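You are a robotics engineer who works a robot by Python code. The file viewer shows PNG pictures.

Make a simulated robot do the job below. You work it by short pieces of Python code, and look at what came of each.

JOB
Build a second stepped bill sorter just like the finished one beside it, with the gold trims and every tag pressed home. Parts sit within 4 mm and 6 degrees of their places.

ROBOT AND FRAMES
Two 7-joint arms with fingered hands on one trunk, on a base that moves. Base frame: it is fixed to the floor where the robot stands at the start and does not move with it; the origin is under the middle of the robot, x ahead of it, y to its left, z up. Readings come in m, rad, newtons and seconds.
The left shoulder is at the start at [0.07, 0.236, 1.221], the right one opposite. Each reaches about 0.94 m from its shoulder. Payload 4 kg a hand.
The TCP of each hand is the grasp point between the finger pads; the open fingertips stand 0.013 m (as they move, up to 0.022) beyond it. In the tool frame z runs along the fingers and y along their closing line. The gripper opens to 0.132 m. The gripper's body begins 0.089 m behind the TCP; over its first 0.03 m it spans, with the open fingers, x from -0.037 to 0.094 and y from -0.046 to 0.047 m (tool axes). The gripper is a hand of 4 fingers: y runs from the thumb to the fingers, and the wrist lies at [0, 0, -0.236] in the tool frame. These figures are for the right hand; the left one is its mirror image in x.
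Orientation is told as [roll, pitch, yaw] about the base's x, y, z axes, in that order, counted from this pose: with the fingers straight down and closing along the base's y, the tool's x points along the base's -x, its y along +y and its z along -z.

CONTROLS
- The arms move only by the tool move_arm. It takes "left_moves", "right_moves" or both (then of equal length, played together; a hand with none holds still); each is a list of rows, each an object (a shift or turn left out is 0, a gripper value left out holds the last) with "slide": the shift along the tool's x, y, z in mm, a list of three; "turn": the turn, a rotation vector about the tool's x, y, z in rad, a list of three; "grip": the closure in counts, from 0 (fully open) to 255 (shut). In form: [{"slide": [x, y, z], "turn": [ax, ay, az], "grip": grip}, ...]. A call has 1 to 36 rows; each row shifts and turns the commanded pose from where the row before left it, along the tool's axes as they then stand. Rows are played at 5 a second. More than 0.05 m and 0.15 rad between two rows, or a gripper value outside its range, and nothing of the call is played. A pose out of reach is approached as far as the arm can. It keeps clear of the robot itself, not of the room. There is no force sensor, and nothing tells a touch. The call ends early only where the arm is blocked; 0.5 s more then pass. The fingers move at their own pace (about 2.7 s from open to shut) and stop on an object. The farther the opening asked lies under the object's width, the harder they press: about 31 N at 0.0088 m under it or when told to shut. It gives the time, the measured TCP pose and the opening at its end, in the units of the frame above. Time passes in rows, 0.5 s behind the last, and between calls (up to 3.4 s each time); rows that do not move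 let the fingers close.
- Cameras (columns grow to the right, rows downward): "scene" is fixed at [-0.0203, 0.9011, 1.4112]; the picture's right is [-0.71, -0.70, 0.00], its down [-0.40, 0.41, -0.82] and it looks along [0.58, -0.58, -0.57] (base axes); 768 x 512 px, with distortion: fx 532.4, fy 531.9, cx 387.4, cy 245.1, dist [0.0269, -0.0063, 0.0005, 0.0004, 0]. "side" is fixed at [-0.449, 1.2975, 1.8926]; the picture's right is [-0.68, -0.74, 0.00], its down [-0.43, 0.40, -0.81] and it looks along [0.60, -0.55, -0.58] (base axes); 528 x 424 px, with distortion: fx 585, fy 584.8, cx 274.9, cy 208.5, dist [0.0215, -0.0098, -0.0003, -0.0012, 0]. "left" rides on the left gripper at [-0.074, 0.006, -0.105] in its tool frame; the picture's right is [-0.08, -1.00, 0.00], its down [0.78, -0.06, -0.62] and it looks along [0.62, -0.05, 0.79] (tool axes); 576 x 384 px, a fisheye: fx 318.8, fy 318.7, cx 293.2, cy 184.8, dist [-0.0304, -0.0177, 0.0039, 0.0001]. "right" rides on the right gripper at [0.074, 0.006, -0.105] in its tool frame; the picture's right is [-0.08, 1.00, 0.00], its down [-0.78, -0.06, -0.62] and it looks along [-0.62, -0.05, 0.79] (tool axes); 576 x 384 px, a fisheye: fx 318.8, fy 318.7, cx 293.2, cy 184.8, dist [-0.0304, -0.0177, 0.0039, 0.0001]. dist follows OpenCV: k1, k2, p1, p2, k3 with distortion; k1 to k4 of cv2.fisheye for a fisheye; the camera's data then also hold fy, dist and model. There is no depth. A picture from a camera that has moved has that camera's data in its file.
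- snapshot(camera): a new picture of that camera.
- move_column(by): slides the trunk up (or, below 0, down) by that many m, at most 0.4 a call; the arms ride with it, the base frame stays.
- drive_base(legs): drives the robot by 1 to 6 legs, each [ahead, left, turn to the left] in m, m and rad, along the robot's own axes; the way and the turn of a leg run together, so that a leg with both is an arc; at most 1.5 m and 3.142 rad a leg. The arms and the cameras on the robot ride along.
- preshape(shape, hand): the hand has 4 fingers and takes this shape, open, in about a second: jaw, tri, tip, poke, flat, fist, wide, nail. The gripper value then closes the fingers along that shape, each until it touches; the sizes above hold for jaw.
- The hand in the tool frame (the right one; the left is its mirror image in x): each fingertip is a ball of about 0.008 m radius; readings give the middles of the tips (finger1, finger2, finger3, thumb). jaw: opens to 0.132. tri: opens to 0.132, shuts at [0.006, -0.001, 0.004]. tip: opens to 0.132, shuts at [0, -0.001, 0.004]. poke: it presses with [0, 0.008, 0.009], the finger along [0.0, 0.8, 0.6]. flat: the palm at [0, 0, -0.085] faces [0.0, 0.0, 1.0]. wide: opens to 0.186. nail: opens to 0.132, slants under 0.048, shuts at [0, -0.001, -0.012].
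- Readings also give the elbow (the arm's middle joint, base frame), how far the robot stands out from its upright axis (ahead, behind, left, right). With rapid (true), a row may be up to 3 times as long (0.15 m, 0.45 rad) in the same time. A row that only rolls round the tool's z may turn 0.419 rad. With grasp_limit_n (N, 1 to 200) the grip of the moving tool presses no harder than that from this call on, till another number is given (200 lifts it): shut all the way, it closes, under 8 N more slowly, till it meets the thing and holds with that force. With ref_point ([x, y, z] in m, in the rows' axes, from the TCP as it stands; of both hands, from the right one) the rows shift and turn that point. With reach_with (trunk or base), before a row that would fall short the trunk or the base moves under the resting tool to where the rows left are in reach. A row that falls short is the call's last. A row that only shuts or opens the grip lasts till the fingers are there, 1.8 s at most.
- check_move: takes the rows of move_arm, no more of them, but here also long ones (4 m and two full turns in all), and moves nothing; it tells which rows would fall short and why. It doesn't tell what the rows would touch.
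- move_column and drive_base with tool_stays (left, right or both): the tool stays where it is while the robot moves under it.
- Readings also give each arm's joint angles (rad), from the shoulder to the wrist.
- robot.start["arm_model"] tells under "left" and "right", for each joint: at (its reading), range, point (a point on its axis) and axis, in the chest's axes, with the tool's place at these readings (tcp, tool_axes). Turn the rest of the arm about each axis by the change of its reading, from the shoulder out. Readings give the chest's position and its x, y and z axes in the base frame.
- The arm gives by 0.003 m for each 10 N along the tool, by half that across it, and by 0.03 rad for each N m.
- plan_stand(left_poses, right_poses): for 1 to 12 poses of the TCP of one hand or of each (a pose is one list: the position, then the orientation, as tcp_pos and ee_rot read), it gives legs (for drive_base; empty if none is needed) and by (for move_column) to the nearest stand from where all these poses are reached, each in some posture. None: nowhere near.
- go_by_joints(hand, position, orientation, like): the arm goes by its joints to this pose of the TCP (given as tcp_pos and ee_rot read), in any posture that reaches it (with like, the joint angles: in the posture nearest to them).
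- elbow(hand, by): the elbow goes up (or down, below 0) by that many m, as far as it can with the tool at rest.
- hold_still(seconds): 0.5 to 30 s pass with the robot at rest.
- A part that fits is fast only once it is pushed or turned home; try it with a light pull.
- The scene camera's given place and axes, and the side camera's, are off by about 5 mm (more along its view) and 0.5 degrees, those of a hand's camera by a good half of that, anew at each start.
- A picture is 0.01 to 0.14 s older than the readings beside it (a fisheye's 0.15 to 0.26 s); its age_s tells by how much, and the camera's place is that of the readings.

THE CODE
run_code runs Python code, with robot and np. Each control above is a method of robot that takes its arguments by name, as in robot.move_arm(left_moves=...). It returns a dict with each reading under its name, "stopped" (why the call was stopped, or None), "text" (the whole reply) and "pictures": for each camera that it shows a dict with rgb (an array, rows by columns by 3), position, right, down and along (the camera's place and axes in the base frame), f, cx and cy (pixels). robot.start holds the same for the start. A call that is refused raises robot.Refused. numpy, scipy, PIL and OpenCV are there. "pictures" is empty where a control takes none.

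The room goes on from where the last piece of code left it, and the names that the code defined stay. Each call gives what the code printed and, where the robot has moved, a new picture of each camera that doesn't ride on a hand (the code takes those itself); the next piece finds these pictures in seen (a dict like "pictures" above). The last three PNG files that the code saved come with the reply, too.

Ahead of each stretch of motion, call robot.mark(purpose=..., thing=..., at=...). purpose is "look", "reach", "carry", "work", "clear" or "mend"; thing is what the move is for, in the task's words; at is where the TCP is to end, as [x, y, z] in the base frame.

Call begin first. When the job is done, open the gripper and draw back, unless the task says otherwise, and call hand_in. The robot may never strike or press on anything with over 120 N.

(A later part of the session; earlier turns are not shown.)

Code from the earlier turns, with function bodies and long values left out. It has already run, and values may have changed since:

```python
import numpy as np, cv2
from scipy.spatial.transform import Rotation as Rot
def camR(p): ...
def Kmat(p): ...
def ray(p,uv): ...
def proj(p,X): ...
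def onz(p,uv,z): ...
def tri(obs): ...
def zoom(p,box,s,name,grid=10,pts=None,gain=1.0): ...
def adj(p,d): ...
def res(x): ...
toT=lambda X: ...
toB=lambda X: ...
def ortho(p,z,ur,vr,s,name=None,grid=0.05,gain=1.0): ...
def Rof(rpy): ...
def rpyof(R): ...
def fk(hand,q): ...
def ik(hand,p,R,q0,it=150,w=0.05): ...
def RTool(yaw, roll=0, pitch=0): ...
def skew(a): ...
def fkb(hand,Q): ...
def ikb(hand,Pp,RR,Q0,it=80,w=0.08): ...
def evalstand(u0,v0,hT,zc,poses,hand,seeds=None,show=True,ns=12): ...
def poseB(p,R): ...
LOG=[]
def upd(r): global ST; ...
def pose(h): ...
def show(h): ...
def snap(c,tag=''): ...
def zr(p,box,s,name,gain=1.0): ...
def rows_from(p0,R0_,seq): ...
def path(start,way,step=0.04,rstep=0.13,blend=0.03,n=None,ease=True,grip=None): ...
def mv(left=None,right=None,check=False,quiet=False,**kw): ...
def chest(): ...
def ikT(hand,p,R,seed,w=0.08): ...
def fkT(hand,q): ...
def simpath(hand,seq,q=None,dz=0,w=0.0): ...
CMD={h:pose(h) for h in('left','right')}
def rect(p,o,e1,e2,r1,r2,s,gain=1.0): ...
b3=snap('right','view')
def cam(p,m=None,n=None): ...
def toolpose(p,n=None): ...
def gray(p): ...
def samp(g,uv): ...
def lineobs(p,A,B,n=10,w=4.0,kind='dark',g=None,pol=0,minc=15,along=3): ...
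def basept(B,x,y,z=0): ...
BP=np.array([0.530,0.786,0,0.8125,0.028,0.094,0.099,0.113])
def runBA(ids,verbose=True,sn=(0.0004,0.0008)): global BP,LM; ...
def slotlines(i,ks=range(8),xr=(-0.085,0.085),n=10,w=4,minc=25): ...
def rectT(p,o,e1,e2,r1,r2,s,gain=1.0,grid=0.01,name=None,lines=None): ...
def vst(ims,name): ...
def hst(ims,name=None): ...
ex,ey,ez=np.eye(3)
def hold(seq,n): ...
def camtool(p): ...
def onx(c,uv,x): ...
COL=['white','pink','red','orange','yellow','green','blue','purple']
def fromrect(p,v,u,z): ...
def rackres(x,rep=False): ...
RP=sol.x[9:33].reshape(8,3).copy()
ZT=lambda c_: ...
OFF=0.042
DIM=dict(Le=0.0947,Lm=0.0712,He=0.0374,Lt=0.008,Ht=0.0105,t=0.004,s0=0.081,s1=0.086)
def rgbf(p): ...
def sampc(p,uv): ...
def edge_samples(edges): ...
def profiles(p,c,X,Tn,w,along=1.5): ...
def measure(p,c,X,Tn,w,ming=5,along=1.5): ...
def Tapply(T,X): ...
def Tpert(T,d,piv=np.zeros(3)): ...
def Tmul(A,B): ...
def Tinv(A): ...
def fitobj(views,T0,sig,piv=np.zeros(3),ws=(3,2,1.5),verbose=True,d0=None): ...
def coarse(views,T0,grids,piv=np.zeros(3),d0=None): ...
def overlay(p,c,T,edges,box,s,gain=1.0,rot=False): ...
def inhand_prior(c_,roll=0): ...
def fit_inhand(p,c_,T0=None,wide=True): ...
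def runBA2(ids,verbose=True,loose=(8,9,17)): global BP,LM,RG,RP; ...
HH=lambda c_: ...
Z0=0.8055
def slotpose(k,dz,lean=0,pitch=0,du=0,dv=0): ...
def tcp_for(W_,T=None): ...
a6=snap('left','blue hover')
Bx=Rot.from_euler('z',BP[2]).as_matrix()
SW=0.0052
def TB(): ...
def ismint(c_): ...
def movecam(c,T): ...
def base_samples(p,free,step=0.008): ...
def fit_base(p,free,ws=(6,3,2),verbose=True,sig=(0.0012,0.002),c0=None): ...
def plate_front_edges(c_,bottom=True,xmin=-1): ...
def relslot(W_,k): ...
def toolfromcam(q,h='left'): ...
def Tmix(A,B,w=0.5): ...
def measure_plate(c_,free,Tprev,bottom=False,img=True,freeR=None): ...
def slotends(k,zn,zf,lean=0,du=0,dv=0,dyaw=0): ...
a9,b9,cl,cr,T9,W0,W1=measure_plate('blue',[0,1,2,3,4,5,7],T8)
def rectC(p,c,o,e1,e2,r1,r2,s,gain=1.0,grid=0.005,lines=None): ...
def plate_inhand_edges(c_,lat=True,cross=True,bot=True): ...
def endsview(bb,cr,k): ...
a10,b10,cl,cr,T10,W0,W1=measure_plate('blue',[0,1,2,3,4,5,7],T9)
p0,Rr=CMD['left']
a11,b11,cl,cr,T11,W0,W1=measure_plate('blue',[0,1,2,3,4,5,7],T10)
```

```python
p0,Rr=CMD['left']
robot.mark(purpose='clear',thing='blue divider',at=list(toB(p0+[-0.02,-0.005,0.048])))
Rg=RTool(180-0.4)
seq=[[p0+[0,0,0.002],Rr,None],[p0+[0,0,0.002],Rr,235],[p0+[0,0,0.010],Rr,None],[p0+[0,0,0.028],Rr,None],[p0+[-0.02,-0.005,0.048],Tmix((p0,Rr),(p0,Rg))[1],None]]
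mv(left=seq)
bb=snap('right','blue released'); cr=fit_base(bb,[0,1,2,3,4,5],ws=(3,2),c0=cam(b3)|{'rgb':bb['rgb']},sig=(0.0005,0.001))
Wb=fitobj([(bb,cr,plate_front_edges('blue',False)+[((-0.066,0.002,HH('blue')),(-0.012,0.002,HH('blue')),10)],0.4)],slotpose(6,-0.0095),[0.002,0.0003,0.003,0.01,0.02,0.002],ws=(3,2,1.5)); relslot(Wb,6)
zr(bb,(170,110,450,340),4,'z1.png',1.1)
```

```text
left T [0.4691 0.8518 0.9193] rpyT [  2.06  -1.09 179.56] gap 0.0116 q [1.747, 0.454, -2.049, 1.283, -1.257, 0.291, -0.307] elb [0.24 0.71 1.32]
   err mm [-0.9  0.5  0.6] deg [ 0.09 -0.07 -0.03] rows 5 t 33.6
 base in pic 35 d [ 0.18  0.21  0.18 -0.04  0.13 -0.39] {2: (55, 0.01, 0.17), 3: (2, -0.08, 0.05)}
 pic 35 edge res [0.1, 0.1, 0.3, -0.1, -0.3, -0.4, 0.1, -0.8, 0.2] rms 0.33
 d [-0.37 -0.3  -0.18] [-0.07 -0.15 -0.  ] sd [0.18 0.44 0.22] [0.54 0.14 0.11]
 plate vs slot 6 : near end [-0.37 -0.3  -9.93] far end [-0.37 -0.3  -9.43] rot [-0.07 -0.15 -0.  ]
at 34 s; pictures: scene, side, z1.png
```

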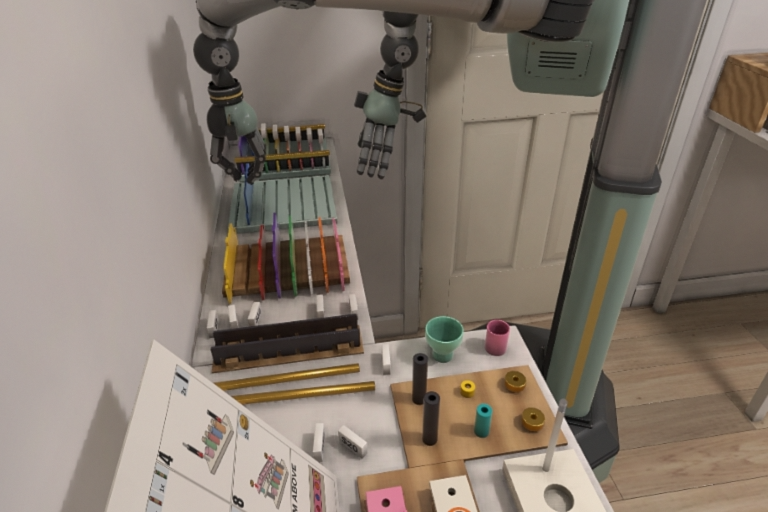

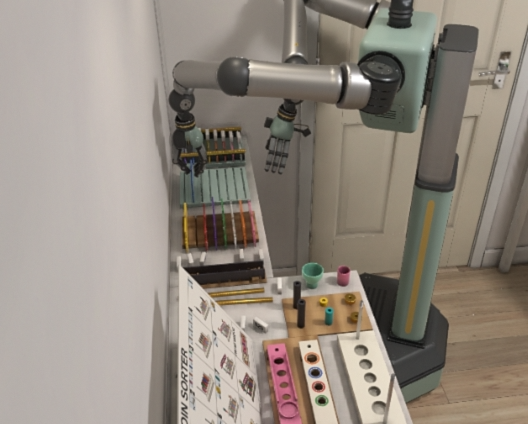

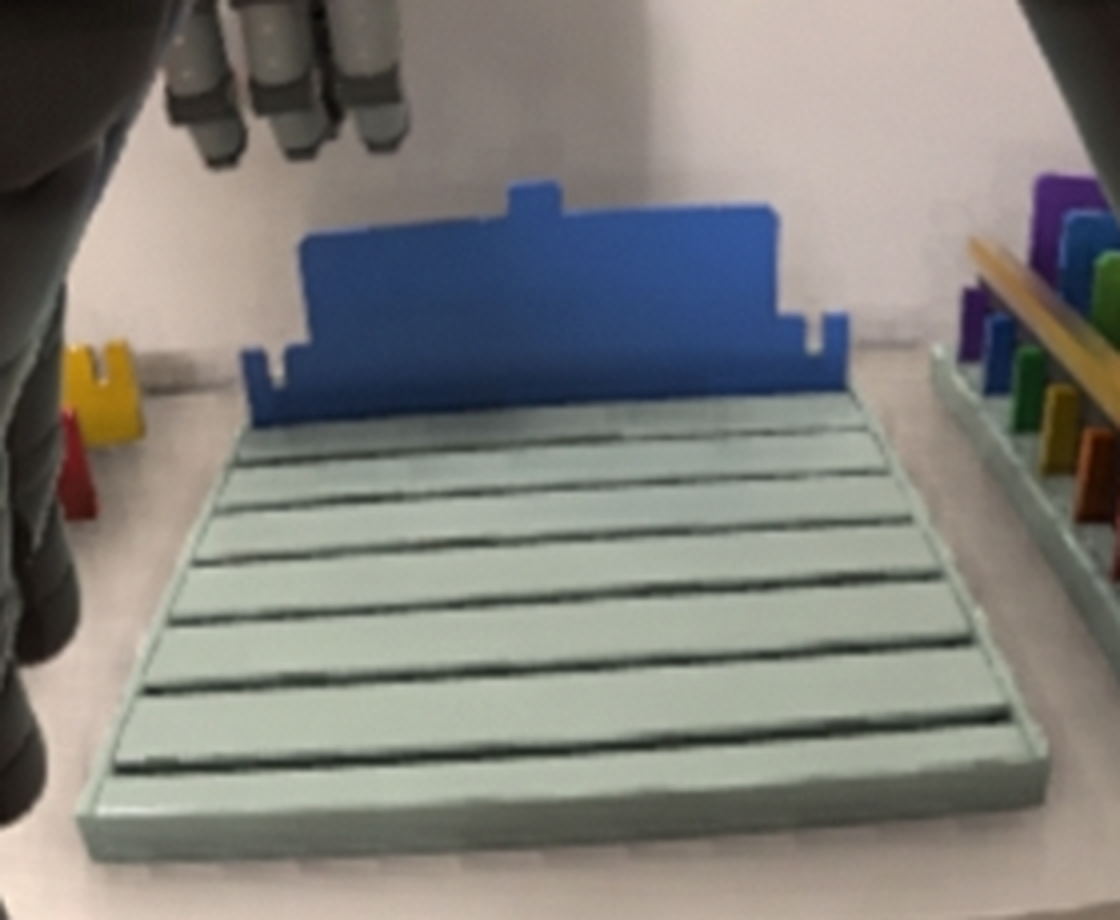

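```python
a12=snap('left','blue released'); cl12=fit_base(a12,[0,1,2,3,4,5,7])
OFF0=OFF
W12=fitobj([(a12,cl12,plate_inhand_edges('blue'),0.5)],Wb,[0.002,0.002,0.002,0.05,0.01,0.01],ws=(4,2,1.5)); relslot(W12,6)
c6=fit_base(a6,[0,1,2,3,4,5,7],verbose=False)
o=basept(BP,0,0)
I1=rectC(a6,c6,o+[0,0,-0.014],Bx[:,0],Bx[:,1],(-0.11,0.0),(0.10,0.17),6000,1.4)
I2=rectC(a6,c6,o+Bx[:,0]*0.358,-Bx[:,1],ez,(-0.18,-0.11),(-0.03,0.06),6000,1.4,grid=0.01)
I3=rectC(LOG[0],cam(LOG[0]),o+Bx[:,0]*0.358,-Bx[:,1],ez,(-0.18,-0.11),(-0.03,0.06),6000,1.4,grid=0.01)
hst([I1,I2,I3],'z1.png')
ct=camtool(a6)
rectC(a6,ct,(-0.009,0,0),-ey,ez*-1,(-0.06,0.07),(-0.03,0.09),7000,1.8,grid=0.01).save('z2.png')
```

```text
base in pic 36 d [-0.82  0.17  1.51  0.88 -4.59  1.86] {0: (138, 0.03, 0.4), 1: (31, 0.03, 0.26), 3: (19, -0.04, 0.16)}
 pic 36 edge res [-0.2, 0.5, 0.2, -0.1, -0.1, -0.1, -0.3, 0.0, 0.6, -0.2, 0.1, -0.0, -0.2] rms 0.45
 d [-0.73  0.23  0.79] [-0.27  0.26  0.01] sd [0.43 0.29 0.38] [0.23 0.26 0.08]
 plate vs slot 6 : near end [-1.1  -0.08 -8.71] far end [-1.11 -0.05 -9.08] rot [-0.34  0.11  0.01]
at 34 s; pictures: z1.png, z2.png
```

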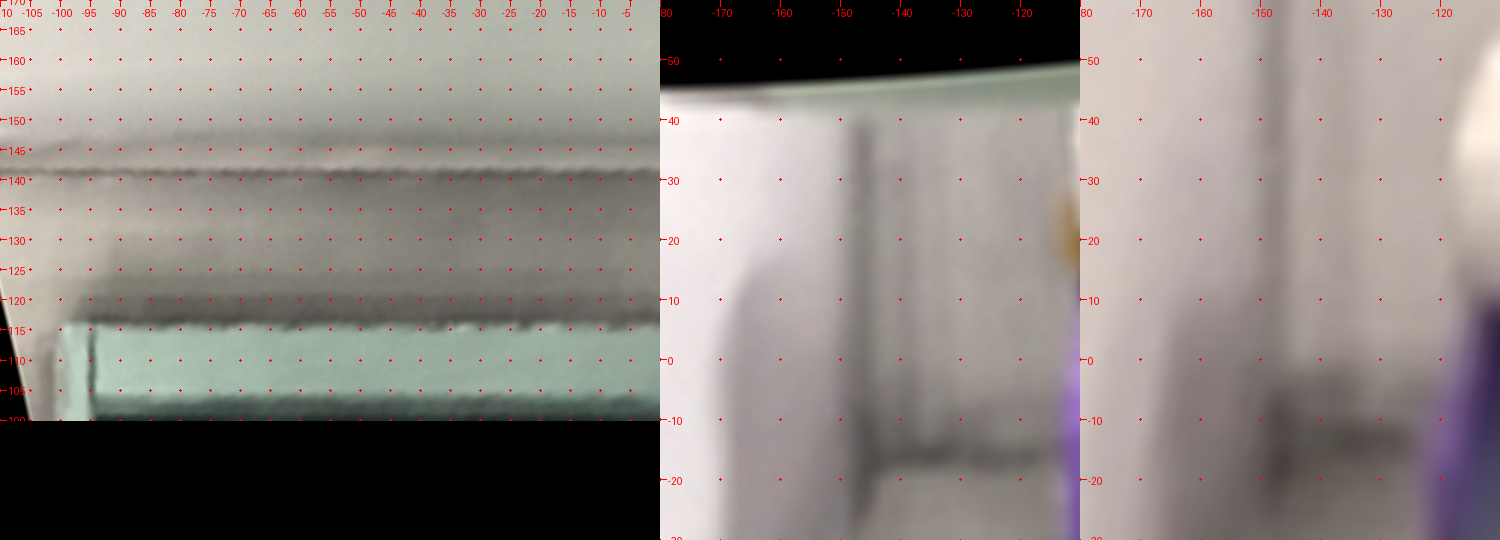

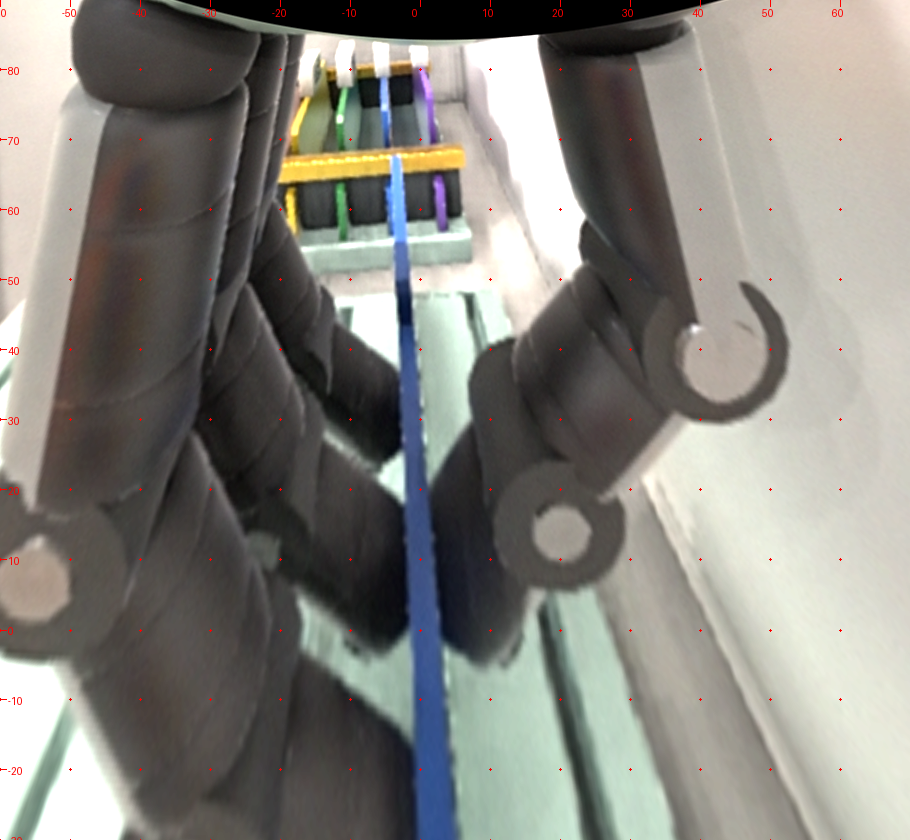

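```python
RV={c_:RP[k,1]+RP[k,2]*HH(c_)*0.8 for k,c_ in enumerate(COL)}; RU=0.2967; RYAW=-0.0073
FZ=(np.zeros(3),np.diag([-1.,-1,1])); ID=(np.zeros(3),np.eye(3))
BIAS=np.array([0.0004,-0.0009,0.0003])   # seen minus commanded
def TH_nom(c_,flip,roll=4.5):
    T=inhand_prior(c_,roll); T=(T[0]+[0,0.0002,0],T[1]); return Tmul(T,FZ) if flip else T
def rackpose(c_,dz=0): return (np.array([RU,RV[c_],Z0+dz]),Rot.from_euler('z',RYAW).as_matrix())
def cmd_for(W_,T):
    t=Tmul(W_,Tinv(T)); return (t[0]-BIAS,t[1])
def up(t,dz,du=0,dv=0): return (t[0]+[du,dv,dz],t[1])
def row(t,g=None): return [t[0],t[1],g]
def yawmix(A,B,w,turn):
    """rotation between A and B that goes round by the given signed yaw (degrees)"""
    Rz=lambda a: Rot.from_euler('z',a,degrees=True).as_matrix()
    return Rz(turn*w)@Tmix((np.zeros(3),A),(np.zeros(3),Rz(-turn)@B),w)[1]
TN=TH_nom('purple',True); G=cmd_for(rackpose('purple'),TN); print(G[0],np.degrees(rpyof(G[1])))
p0,Rr=CMD['left']; ab=up(G,0.040)
way=[(p0+(ab[0]-p0)*w+[0,0,0.008*np.sin(np.pi*w)],yawmix(Rr,G[1],w,180)) for w in(0.25,0.5,0.75,1.0)]
seq=path(CMD['left'],way,rstep=0.145,blend=0.0)+[row(up(G,0.028)),row(up(G,0.018))]
print(len(seq))
rest=path(seq[-1][:2],[G,up(G,0.09),cmd_for(slotpose(7,0.08),TN),cmd_for(slotpose(7,-0.01),TN),cmd_for(slotpose(7,0.08),TN),cmd_for(rackpose('yellow'),TH_nom('yellow',True)),cmd_for(slotpose(4,0.0),TH_nom('yellow',True))],step=0.15,ease=False,blend=0)
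mv(left=seq[::3]+rest,check=True)
```

```text
[0.3383 0.797  0.8786] [ 4.5     0.     -0.4183]
25
every row is in reach
left fingertips at the last pose, as now bent (base frame): [[0.957, 0.323, 0.868], [0.938, 0.336, 0.868], [0.919, 0.35, 0.868], [0.921, 0.314, 0.868]]
at 34 s; pictures: scene, side
```

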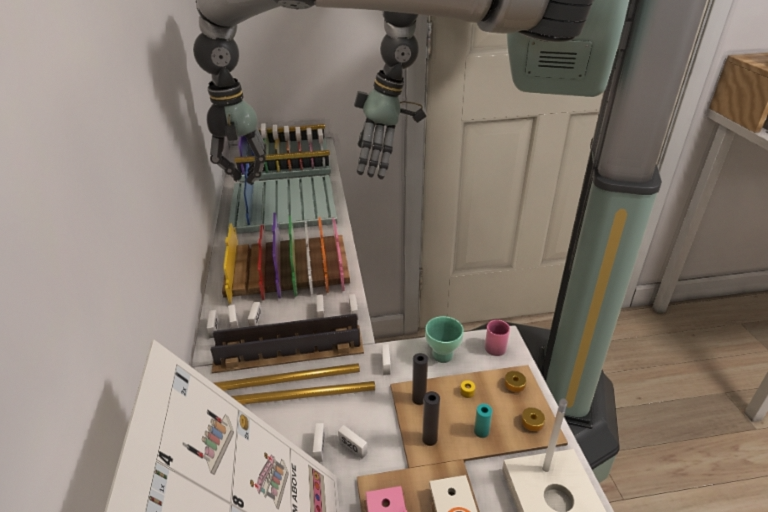

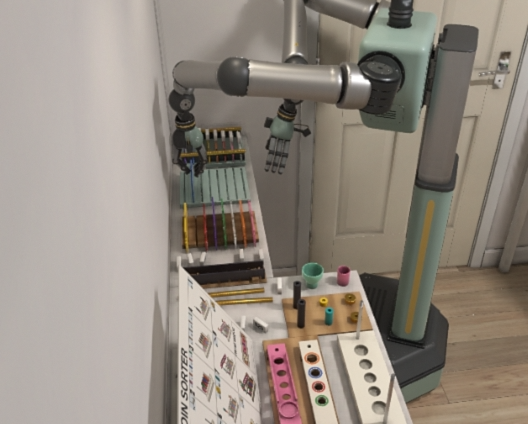

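```python
robot.mark(purpose='reach',thing='purple divider',at=list(toB(G[0])))
mv(left=seq)
```

```text
left T [0.3363 0.7979 0.8974] rpyT [ 4.47 -0.17 -0.18] gap 0.0116 q [1.728, 0.942, -1.969, 1.862, -1.265, -0.066, 2.911] elb [0.08 0.68 1.29]
   err mm [-2.   0.9  0.8] deg [-0.03 -0.17  0.24] rows 25 t 39.6
at 40 s; pictures: scene, side
```

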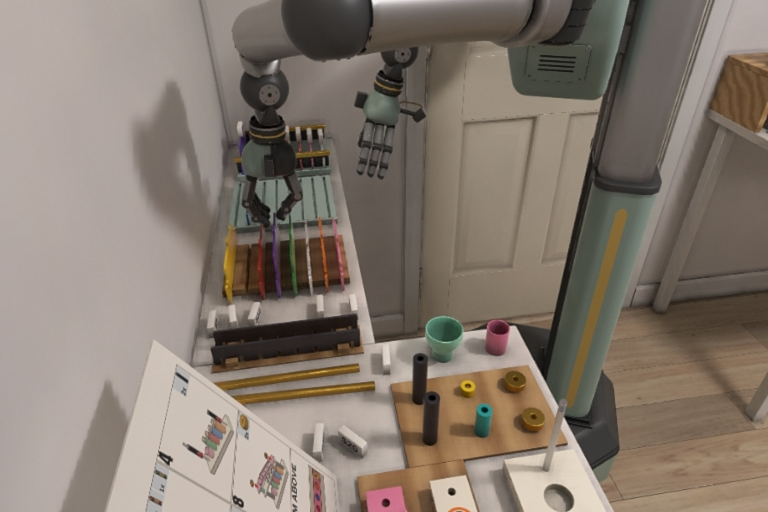

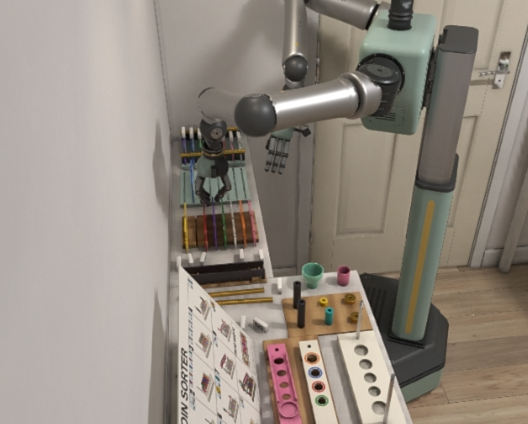

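```python
def fit_plate_cam(p,c_,Tg,flip,wide=True,sig=[0.003,0.003,0.003,0.1,0.03,0.03],rollrange=6):
    """plate pose in the tool frame; Tg is the guess, world-aligned plate frame"""
    ct=camtool(p); T0=Tmul(Tg,FZ) if flip else Tg; piv=np.array([-OFF,0,HH(c_)-0.007]); d=None
    if wide:
        d=coarse([(p,ct,plate_inhand_edges(c_,True,False),1)],T0,{1:np.arange(-3.2,3.3,0.4)/1000,3:np.radians(np.arange(-rollrange,rollrange+.1,0.6)),5:np.radians(np.arange(-1.2,1.21,0.4))},piv)
        d=coarse([(p,ct,plate_inhand_edges(c_,False,True),1)],T0,{0:np.arange(-3,3.1,0.5)/1000,2:np.arange(-3,3.1,0.75)/1000,4:np.radians(np.arange(-2,2.1,0.5))},piv,d)
    T=fitobj([(p,ct,plate_inhand_edges(c_),0.4)],T0,sig,piv,ws=(2,1.5,1.5),d0=d)
    print(' in hand: origin',np.round(T[0]*1000,1),'rot',np.round(np.degrees(Rot.from_matrix(np.diag([1.,-1,-1])@T[1]).as_rotvec()),2))
    p['ov']=(ct,T,plate_inhand_edges(c_))
    return Tmul(T,FZ) if flip else T
USEBOT=True
a=snap('left','above purple')
Tg=Tmul(Tinv(toolpose(a)),rackpose('purple'))
Tp=fit_plate_cam(a,'purple',Tg,True,sig=[0.003,0.003,0.002,0.02,0.005,0.01],rollrange=1.2)
W_=Tmul(toolpose(a),Tp); print(W_[0]-rackpose('purple')[0],np.degrees(Rot.from_matrix(W_[1]).as_rotvec()))
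W_=Tmul(CMD['left'],Tp); print('by cmd',W_[0]-rackpose('purple')[0],np.degrees(Rot.from_matrix(W_[1]).as_rotvec()),Tapply(W_,np.array([OFF,0,0.07]))-Tapply(rackpose('purple'),np.array([OFF,0,0.07])))
overlay(a,*a['ov'],(100,0,480,384),3,1.2).save('z1.png')
```

```text
pic 37 edge res [-0.4, 0.4, 0.2, 0.1, 0.0, -0.0, -0.2, -0.2, -0.3, 0.2, 0.1, 0.1, 0.1, -1.1] rms 0.41
 d [ 0.43 -0.62  0.76] [-0.05  0.1   0.  ] sd [0.13 0.04 0.24] [0.16 0.16 0.06]
 in hand: origin [40.7 -8.  91. ] rot [ 4.43 -0.01 -0.26]
[-0.0003  0.0007  0.0007] [ 0.0525 -0.1007 -0.4175]
by cmd [ 0.0009  0.0006 -0.0002] [ 0.0702  0.0175 -0.6766] [ 0.001   0.0003 -0.0002]
at 40 s; pictures: z1.png
```

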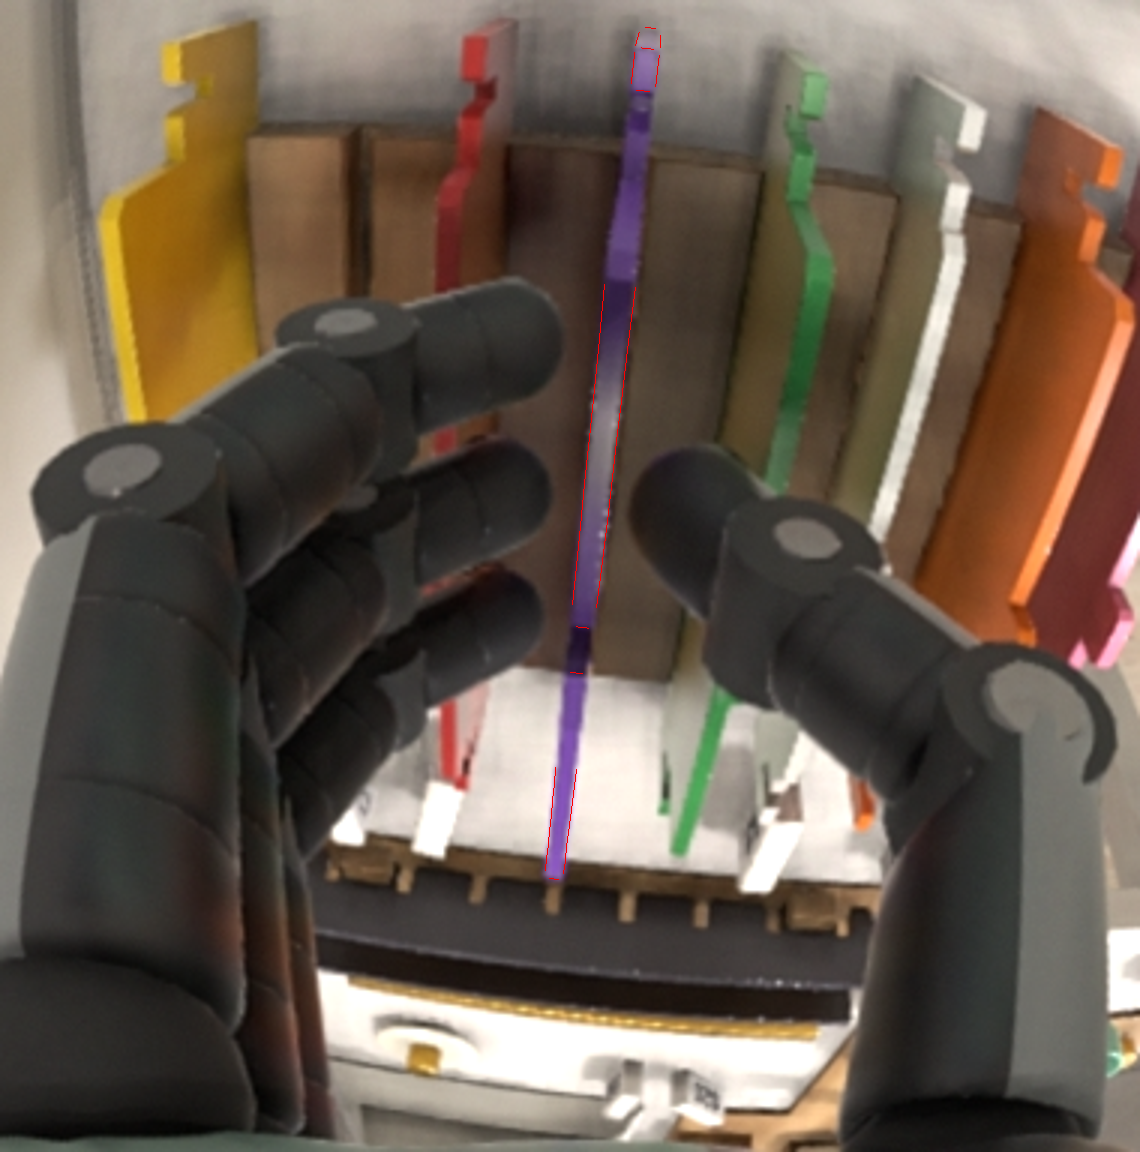

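```python
G=Tmul(W_,Tinv(TN)); G=(G[0],cmd_for(rackpose('purple'),TN)[1]@Rot.from_rotvec([0,0,np.radians(0.2)]).as_matrix())
mv(left=[row(up(G,0.009)),row(up(G,0.002)),row(G),row(G,255)],grasp_limit_n=20)
robot.mark(purpose='carry',thing='purple divider',at=list(toB(cmd_for(slotpose(7,-0.0097),TN)[0])))
hov=cmd_for(slotpose(7,0.008,dv=-0.0005),TN); top=cmd_for(slotpose(7,0.083,dv=-0.005),TN)
seq=[row(up(G,0.005)),row(up(G,0.018))]+path(up(G,0.018),[up(G,0.092),top,up(hov,0.02,dv=-0.001)],step=0.035,blend=0.012,ease=False)+[row(up(hov,0.006)),row(hov),row(hov)]
mv(left=seq)
```

```text
left T [0.3394 0.7976 0.8784] rpyT [ 4.41 -0.11 -0.7 ] gap 0.0014 q [1.689, 0.929, -1.974, 1.841, -1.232, -0.089, 2.896] elb [0.08 0.69 1.28]
   err mm [-0.3  1.2 -0.3] deg [-0.09 -0.13 -0.08] rows 4 t 41.6
left T [0.5767 0.8832 0.8965] rpyT [ 4.41 -0.11 -0.7 ] gap 0.0015 q [1.653, 0.138, -2.063, 0.883, -1.204, 0.291, 2.8] elb [0.36 0.69 1.28]
   err mm [ 0.5 -0.6  1.1] deg [-0.09 -0.11 -0.09] rows 16 t 45.7
at 46 s; pictures: scene, side
```

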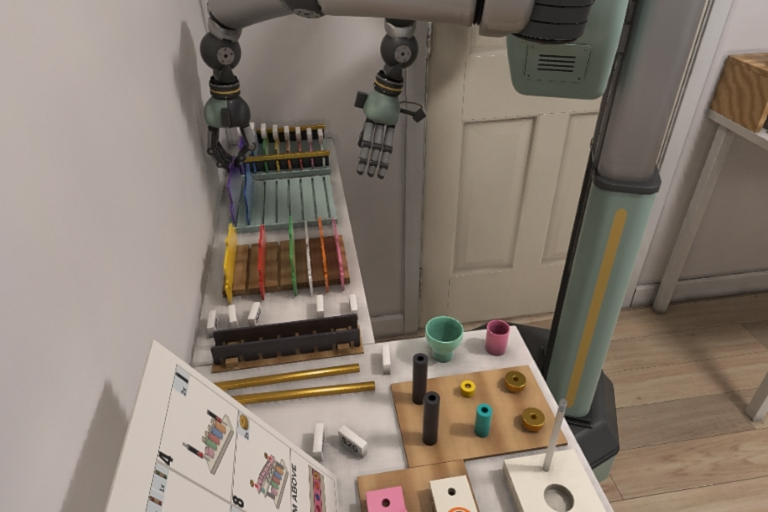

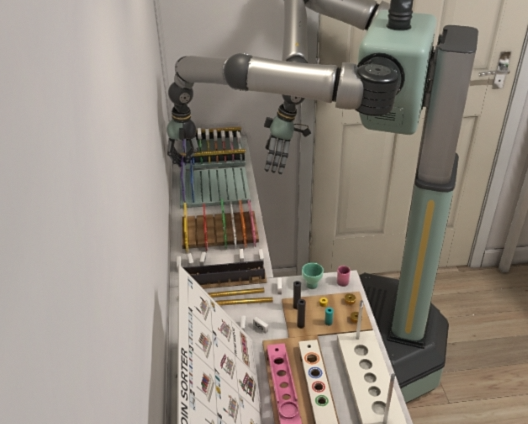

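```python
def plate_front_edges(c_,bottom=False,flip=False,zmin=0.012):
    D_=DIM; H=HH(c_); h=D_['t']/2; E=[]; f=-1 if flip else 1
    for s in(-1,1):
        E+=[((s*D_['Le'],-h,zmin),(s*D_['Le'],-h,D_['He']-0.003),6)]
        E+=[((s*0.074,h,D_['He']),(s*0.080,h,D_['He']),2),((s*0.089,h,D_['He']),(s*0.093,h,D_['He']),2)]
    E+=[((f*0.012,h,H),(f*0.066,h,H),10),((-0.005,h,H+D_['Ht']),(0.005,h,H+D_['Ht']),3)]
    if H>0.05: E+=[((f*0.0712,-h,D_['He']+0.004),(f*0.0712,-h,H-0.005),5)]
    return E
def flipE(E,flip): return [((-A[0],-A[1],A[2]),(-B[0],-B[1],B[2]),n) for A,B,n in E] if flip else E
PLACED=['blue']
def measure_plate(c_,Tg,flip=False,zmin=0.012,img=True,wide=True):
    k=COL.index(c_); used=[COL.index(x) for x in PLACED]+[k]; free=[j for j in range(8) if j not in used]
    a=snap('left',c_+' hover'); bb=snap('right',c_+' hover')
    cl=fit_base(a,free); cr=fit_base(bb,[j for j in free if j<min(used)],ws=(3,2),c0=cam(b3)|{'rgb':bb['rgb']},sig=(0.0005,0.001))
    T=fit_plate_cam(a,c_,Tg,flip,wide)
    W0=Tmul(toolfromcam(cl),T); relslot(W0,k); print(' tool seen - cmd',np.round((toolfromcam(cl)[0]-CMD['left'][0])*1000,2),' read - cmd',np.round((toolpose(a)[0]-CMD['left'][0])*1000,2))
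    EF=plate_front_edges(c_,False,flip,zmin); EI=flipE(plate_inhand_edges(c_,True,False),flip)
    W1=fitobj([(a,cl,EI,0.5),(bb,cr,EF,0.4)],W0,[0.002,0.003,0.002,0.05,0.02,0.03],ws=(2.5,2,1.5)); relslot(W1,k)
    if img:
        f=-1 if flip else 1
        hst([overlay(a,cl,[W0,TB()],[flipE(plate_inhand_edges(c_),flip),[((-0.096*f,(k-3.5)*BP[4]+s*SW/2,0),(-0.09*f,(k-3.5)*BP[4]+s*SW/2,0),1) for s in(-1,1)]],(270,0,350,140),6,1.4),overlay(bb,cr,W1,EF,(180,130,440,330),4,rot=True)],'z1.png')
    return a,bb,cl,cr,T,W0,W1
a,bb,cl,cr,Tp,W0,W1=measure_plate('purple',TN,True,zmin=0.016)
zoom(a,(0,0,576,384),2,'z2.png',grid=50,pts=cl['dbg'])
```

```text
base in pic 38 d [ 0.18 -4.27 -2.15  1.49 -0.69  4.28] {0: (217, -0.0, 0.43), 1: (24, 0.08, 0.56), 3: (16, -0.02, 0.15)}
 base in pic 39 d [-0.12  0.17  0.16  0.1  -0.19 -0.26] {2: (58, -0.02, 0.23), 3: (2, 0.06, 0.03)}
 pic 38 edge res [-0.3, -0.1, 0.1, 0.1, 0.4, 0.1, -0.2, 0.0, 0.4, 0.1, -1.4, -0.1, 0.3, -0.2] rms 0.47
 d [2.44 0.62 0.91] [ 1.06  0.03 -0.73] sd [0.15 0.03 0.2 ] [0.12 0.16 0.05]
 in hand: origin [44.4 -7.5 72.2] rot [ 5.56  0.06 -0.73]
 plate vs slot 7 : near end [ 1.35 -0.28  8.04] far end [ 1.32 -3.55  8.85] rot [-1.28 -0.23 -0.99]
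 tool seen - cmd [ 3.89 -0.9  -0.  ]  read - cmd [-0.94 -1.19  1.02]
 pic 38 edge res [-0.7, -0.0, -0.1, 0.0, 0.2, 0.2, -0.0, 0.1] rms 0.47
 pic 39 edge res [-0.0, 0.4, 0.4, -0.1, 0.1, -0.5, -0.3, -0.2, 0.4] rms 0.32
 d [-2.01  0.12 -1.36] [ 0.07  0.17 -0.01] sd [0.19 0.19 0.19] [0.14 0.23 0.06]
 plate vs slot 7 : near end [-0.65 -0.13  6.95] far end [-0.68 -3.45  7.2 ] rot [-1.21 -0.07 -1.01]
at 46 s; pictures: z1.png, z2.png
```

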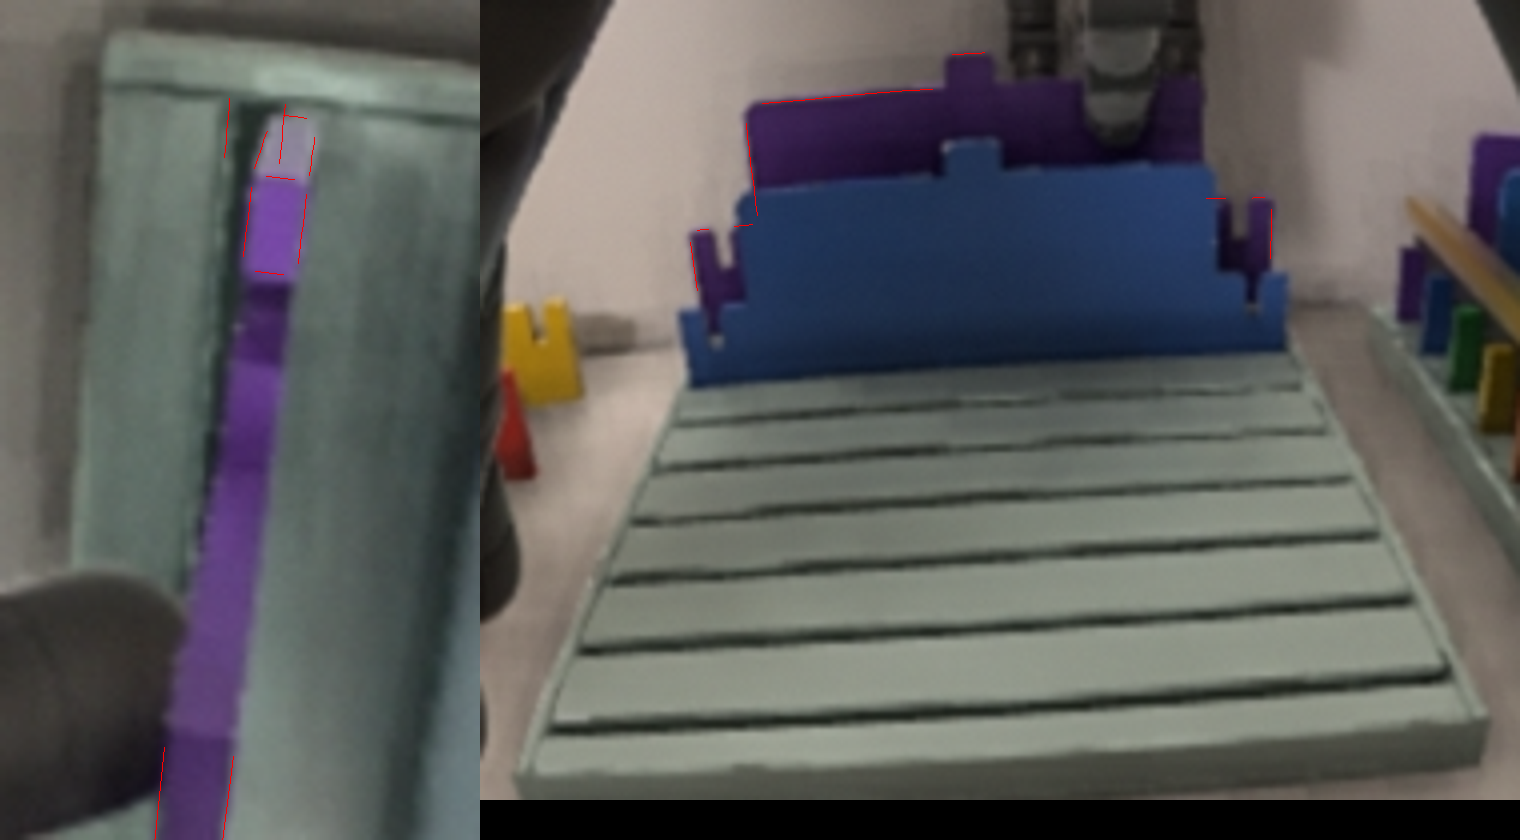

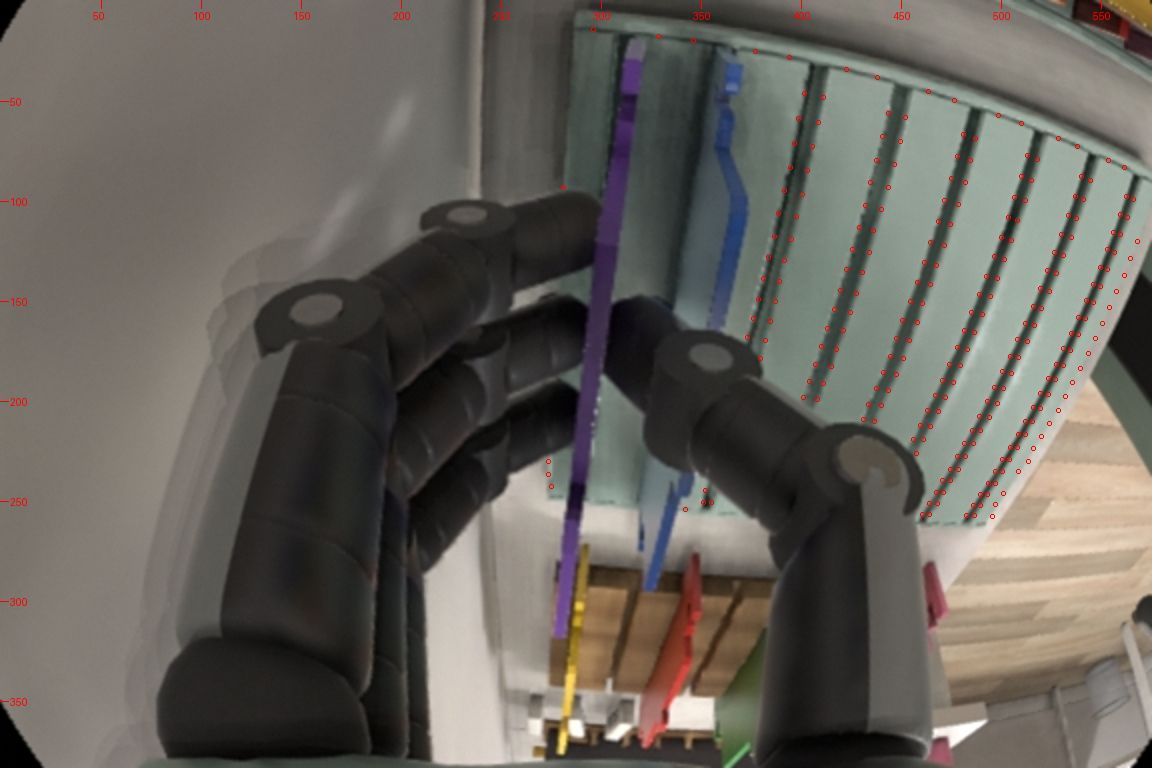

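```python
def slotends(k,zc,zo,flip=False,lean=0,du=0,dv=0,dyaw=0):
    """zc: height of the end on the camera's side, zo: of the other end (mm over the base's top)"""
    zn,zf=(zo,zc) if flip else (zc,zo)
    W_=slotpose(k,(zn+zf)/2000,lean=lean,pitch=-np.degrees((zf-zn)/189.4),du=du/1000,dv=dv/1000)
    return Tpert(W_,np.array([0,0,0,0,0,np.radians(dyaw)]),np.array([0.06 if flip else -0.06,0,0]))
def current(W0,W1):
    Wc=Tmix(W0,W1,0.6); e=Tmul(Tinv(W1),Wc); rv=Rot.from_matrix(e[1]).as_rotvec(); rv[1]*=0.4
    return Tmul(W1,(np.array([0,e[0][1],0]),Rot.from_rotvec(rv).as_matrix()))
TH_=Tmul(Tinv(CMD['left']),current(W0,W1))
t1=tcp_for(slotends(7,4,6.5,True,lean=0.4,du=-0.9,dyaw=0.25)); t2=tcp_for(slotends(7,1.0,4.5,True,lean=0.4,du=-0.9,dyaw=0.25))
mv(left=[row(t1),row(t2),row(t2)])
```

```text
left T [0.5766 0.8845 0.8903] rpyT [6.25 1.03 0.62] gap 0.0015 q [1.646, 0.124, -2.066, 0.89, -1.21, 0.246, 2.84] elb [0.36 0.69 1.28]
   err mm [-0.8  0.3  0.1] deg [ 0.08 -0.1  -0.02] rows 3 t 46.5
at 47 s; pictures: scene, side
```

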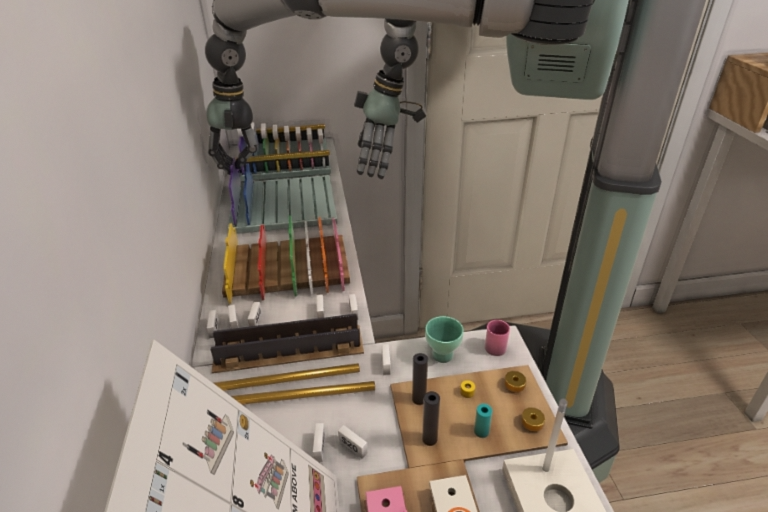

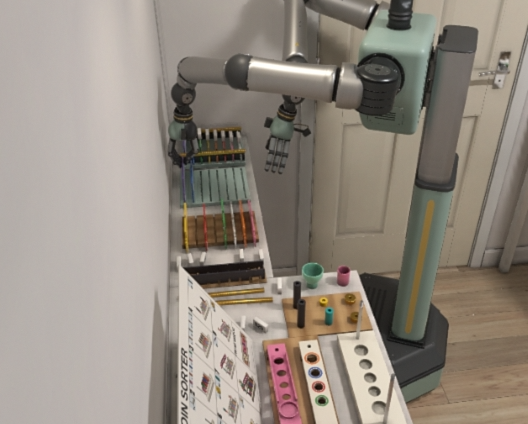

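```python
a,bb,cl,cr,Tp,W0,W1=measure_plate('purple',Tp,True,zmin=0.02)
```

```text
base in pic 40 d [ 0.5  -1.91 -4.15  1.03 -0.84  1.5 ] {0: (213, -0.03, 0.44), 1: (22, 0.05, 0.71), 3: (14, -0.02, 0.12)}
 base in pic 41 d [-0.2   0.17  0.16  0.11 -0.28 -0.08] {2: (59, -0.01, 0.23), 3: (1, 0.22, 0.0)}
 pic 40 edge res [-0.1, -0.0, 0.1, -0.2, 0.3, -0.2, -0.2, 0.3, -0.1, 0.3, -1.4, 0.0, 0.4, -0.4] rms 0.47
 d [ 0.09 -0.05 -0.2 ] [-0.25 -0.04 -0.22] sd [0.17 0.03 0.24] [0.11 0.17 0.05]
 in hand: origin [44.5 -7.  72.4] rot [ 5.31  0.03 -0.95]
 plate vs slot 7 : near end [ 0.29 -0.38  7.42] far end [0.26 0.46 4.17] rot [0.86 0.99 0.25]
 tool seen - cmd [ 3.23 -1.1   1.76]  read - cmd [-1.   -0.85 -0.15]
 pic 40 edge res [-0.8, 0.1, -0.1, -0.2, 0.4, -0.1, 0.0, 0.3] rms 0.43
 pic 41 edge res [0.1, 0.8, 0.6, -0.3, -0.1, -0.2, -0.3, -0.4, 0.7] rms 0.41
 d [-1.94 -0.04 -2.36] [-0.06  0.25  0.04] sd [0.21 0.2  0.18] [0.15 0.17 0.06]
 plate vs slot 7 : near end [-1.68 -0.46  5.5 ] far end [-1.72  0.52  1.43] rot [0.8  1.23 0.29]
at 47 s; pictures: z1.png
```

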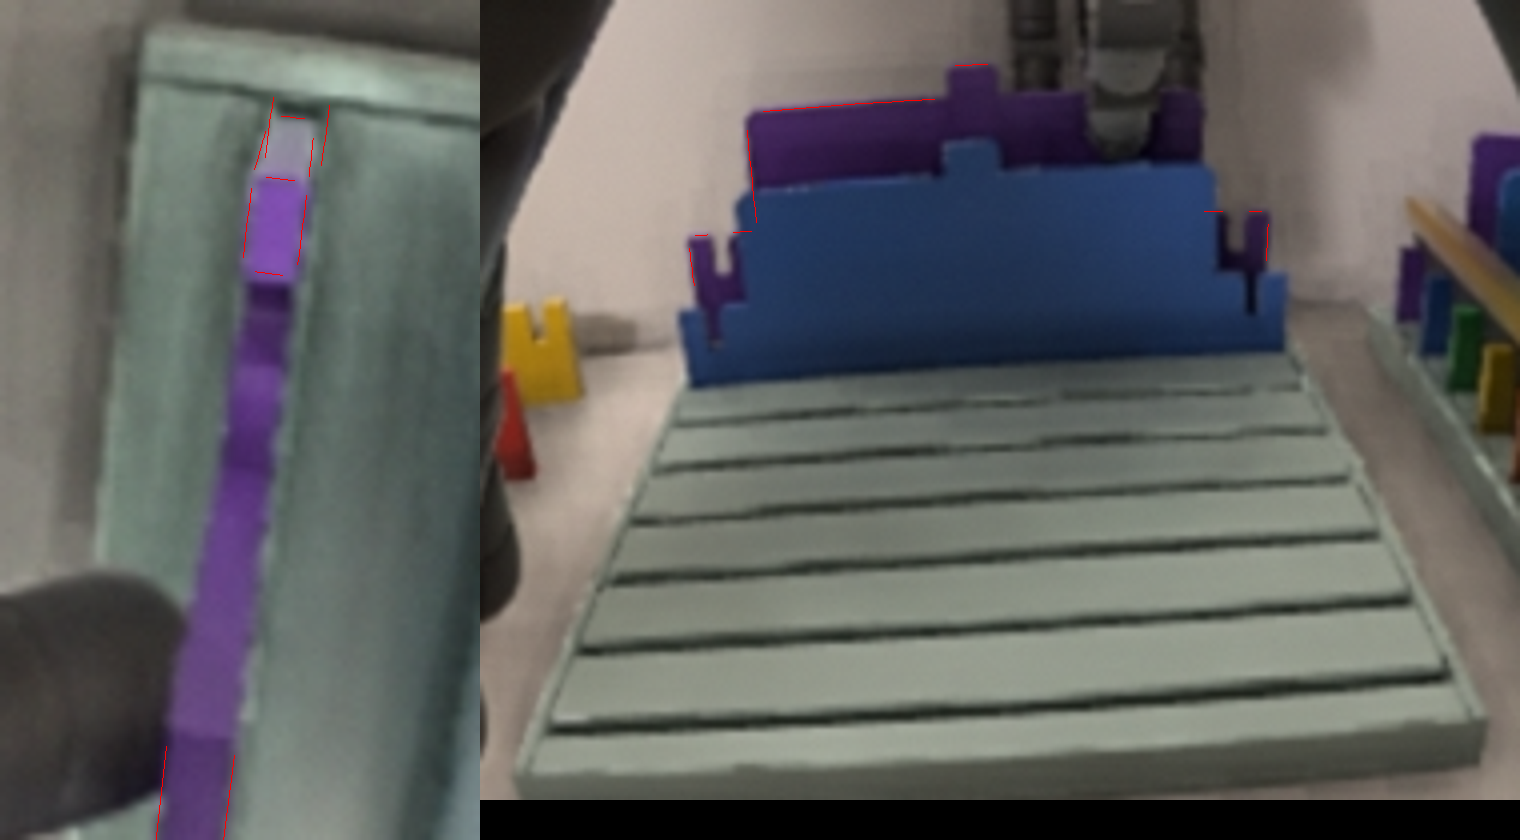

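```python
h=0.002; He=DIM['He']; Le=DIM['Le']
Eb=[((Le,-h,He),(Le,h,He),4),((Le,h,0.012),(Le,h,He-.002),5),((DIM['s1'],-h,He),(DIM['s1'],h,He),3),((0.05,-h,HH('blue')),(0.065,-h,HH('blue')),4),((0.05,h,HH('blue')),(0.065,h,HH('blue')),4),((0.088,-h,He),(0.094,-h,He),3),((0.088,h,He),(0.094,h,He),3)]
Wb2=fitobj([(a,cl,Eb,0.4)],slotpose(6,-0.0097),[0.003,0.001,0.0003,0.02,0.001,0.001],ws=(4,2,1.5)); relslot(Wb2,6)
I1=overlay(a,cl,[Wb2,W0],[Eb,flipE(plate_inhand_edges('purple'),True)],(285,0,395,75),12,1.6)
I2=hst([rectC(bb,cr,basept(BP,0,3.5*BP[4]-0.002),Bx[:,0],ez,r,(0.0,0.05),12000,1.6) for r in((-0.112,-0.062),(0.062,0.112))])
vst([I1,I2],'z1.png')
```

```text
pic 40 edge res [-0.2, -0.4, -0.1, -0.0, 0.1, -0.2, -1.1] rms 0.44
 d [ 0.72  0.97 -0.03] [0.55 0.01 0.  ] sd [0.12 0.29 0.3 ] [0.23 0.06 0.06]
 plate vs slot 6 : near end [ 0.72  0.97 -9.71] far end [ 0.72  0.97 -9.74] rot [0.55 0.01 0.  ]
at 47 s; pictures: z1.png
```

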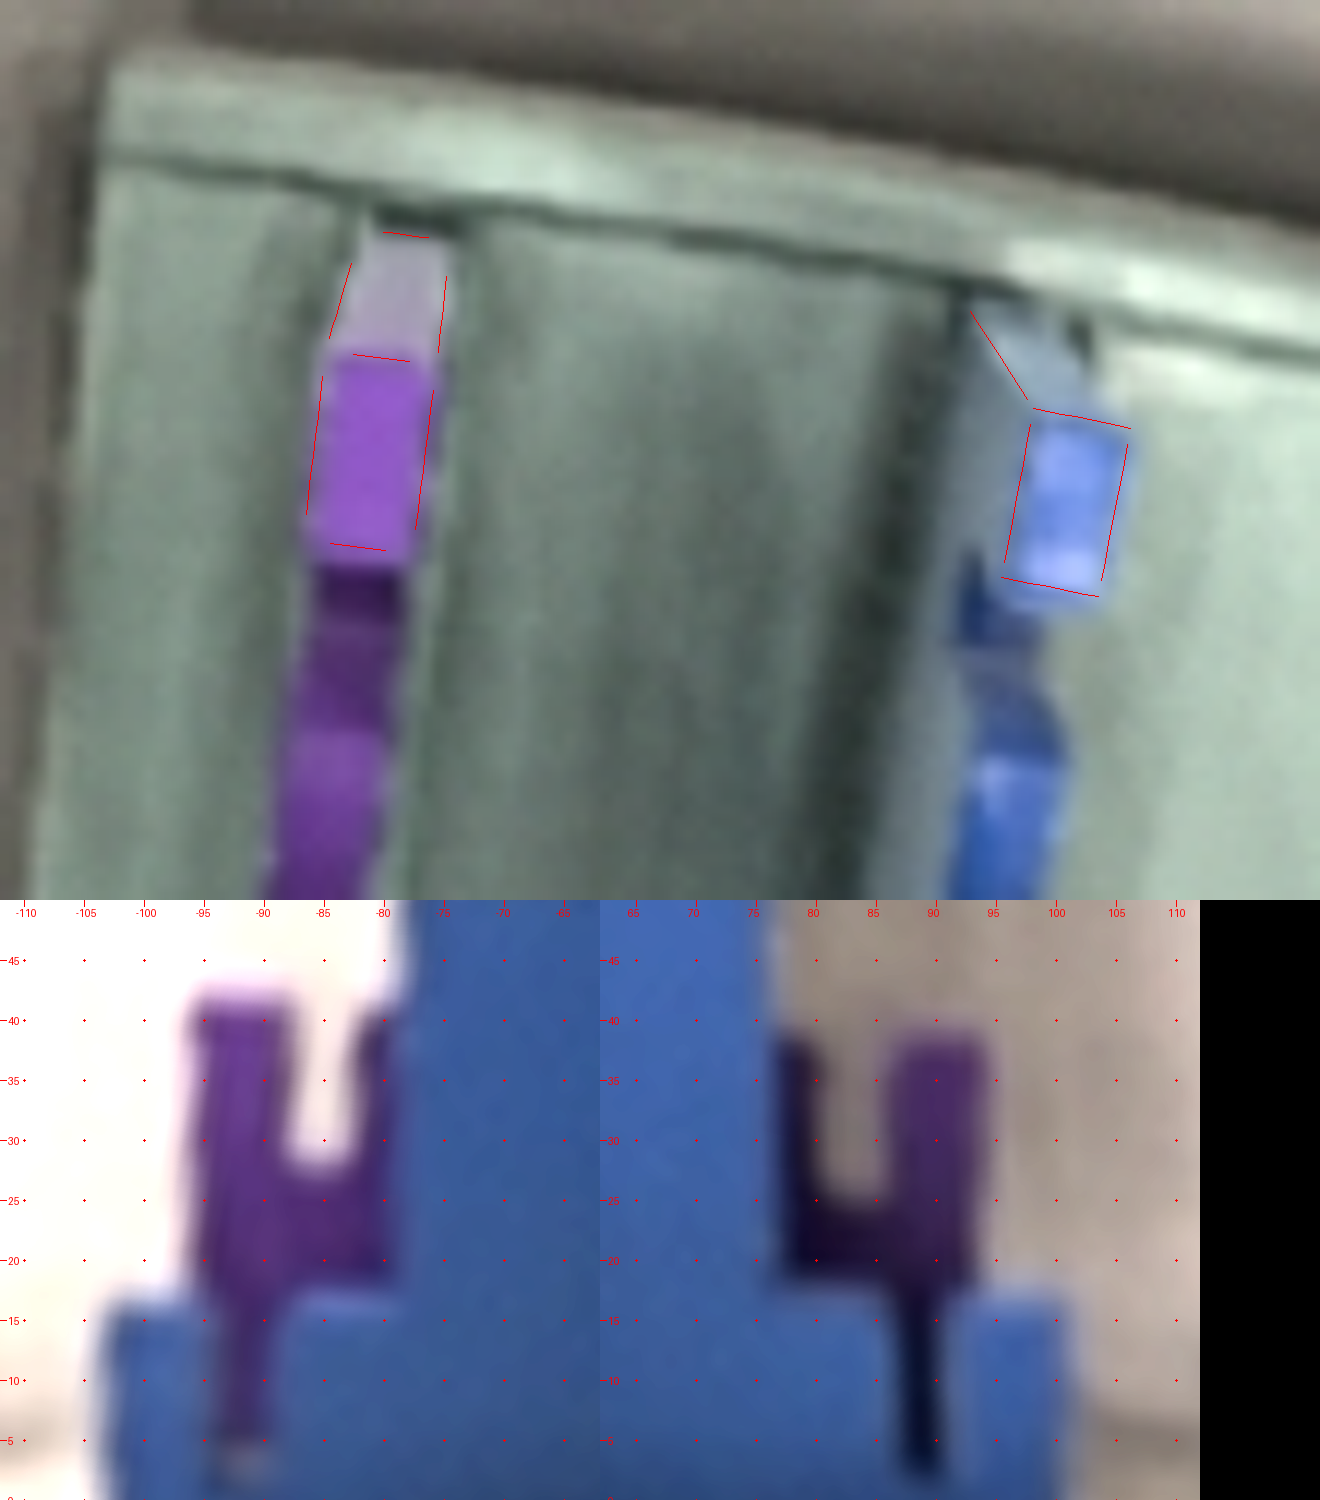

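```python
def insert_rows(k,flip,u_now,lean=0.3,dyaw=0,final=-8.0,slide=0.9):
    s=1 if flip else -1
    st=[(-1.0,4.5,u_now),(-3.8,2.8,u_now),(-4.2,2.2,s*slide),(-4.6,-0.5,s*slide),(-5.5,-4.0,s*slide*0.7),(final,final,s*0.2)]
    return [row(tcp_for(slotends(k,zc,zo,flip,lean=lean,du=du,dyaw=dyaw))) for zc,zo,du in st]
Wc=current(W0,W1); Wc=(Wc[0]+[0.0003,0,0],Wc[1]); TH_=Tmul(Tinv(CMD['left']),Wc)
mv(left=insert_rows(7,True,-1.2,lean=0.6))
```

```text
left T [0.5775 0.8845 0.8802] rpyT [5.9  0.11 0.22] gap 0.0015 q [1.625, 0.136, -2.058, 0.892, -1.185, 0.236, 2.831] elb [0.35 0.69 1.27]
   err mm [0.  0.3 0.5] deg [-0.01  0.17 -0.14] rows 6 t 48.0
at 48 s; pictures: scene, side
```

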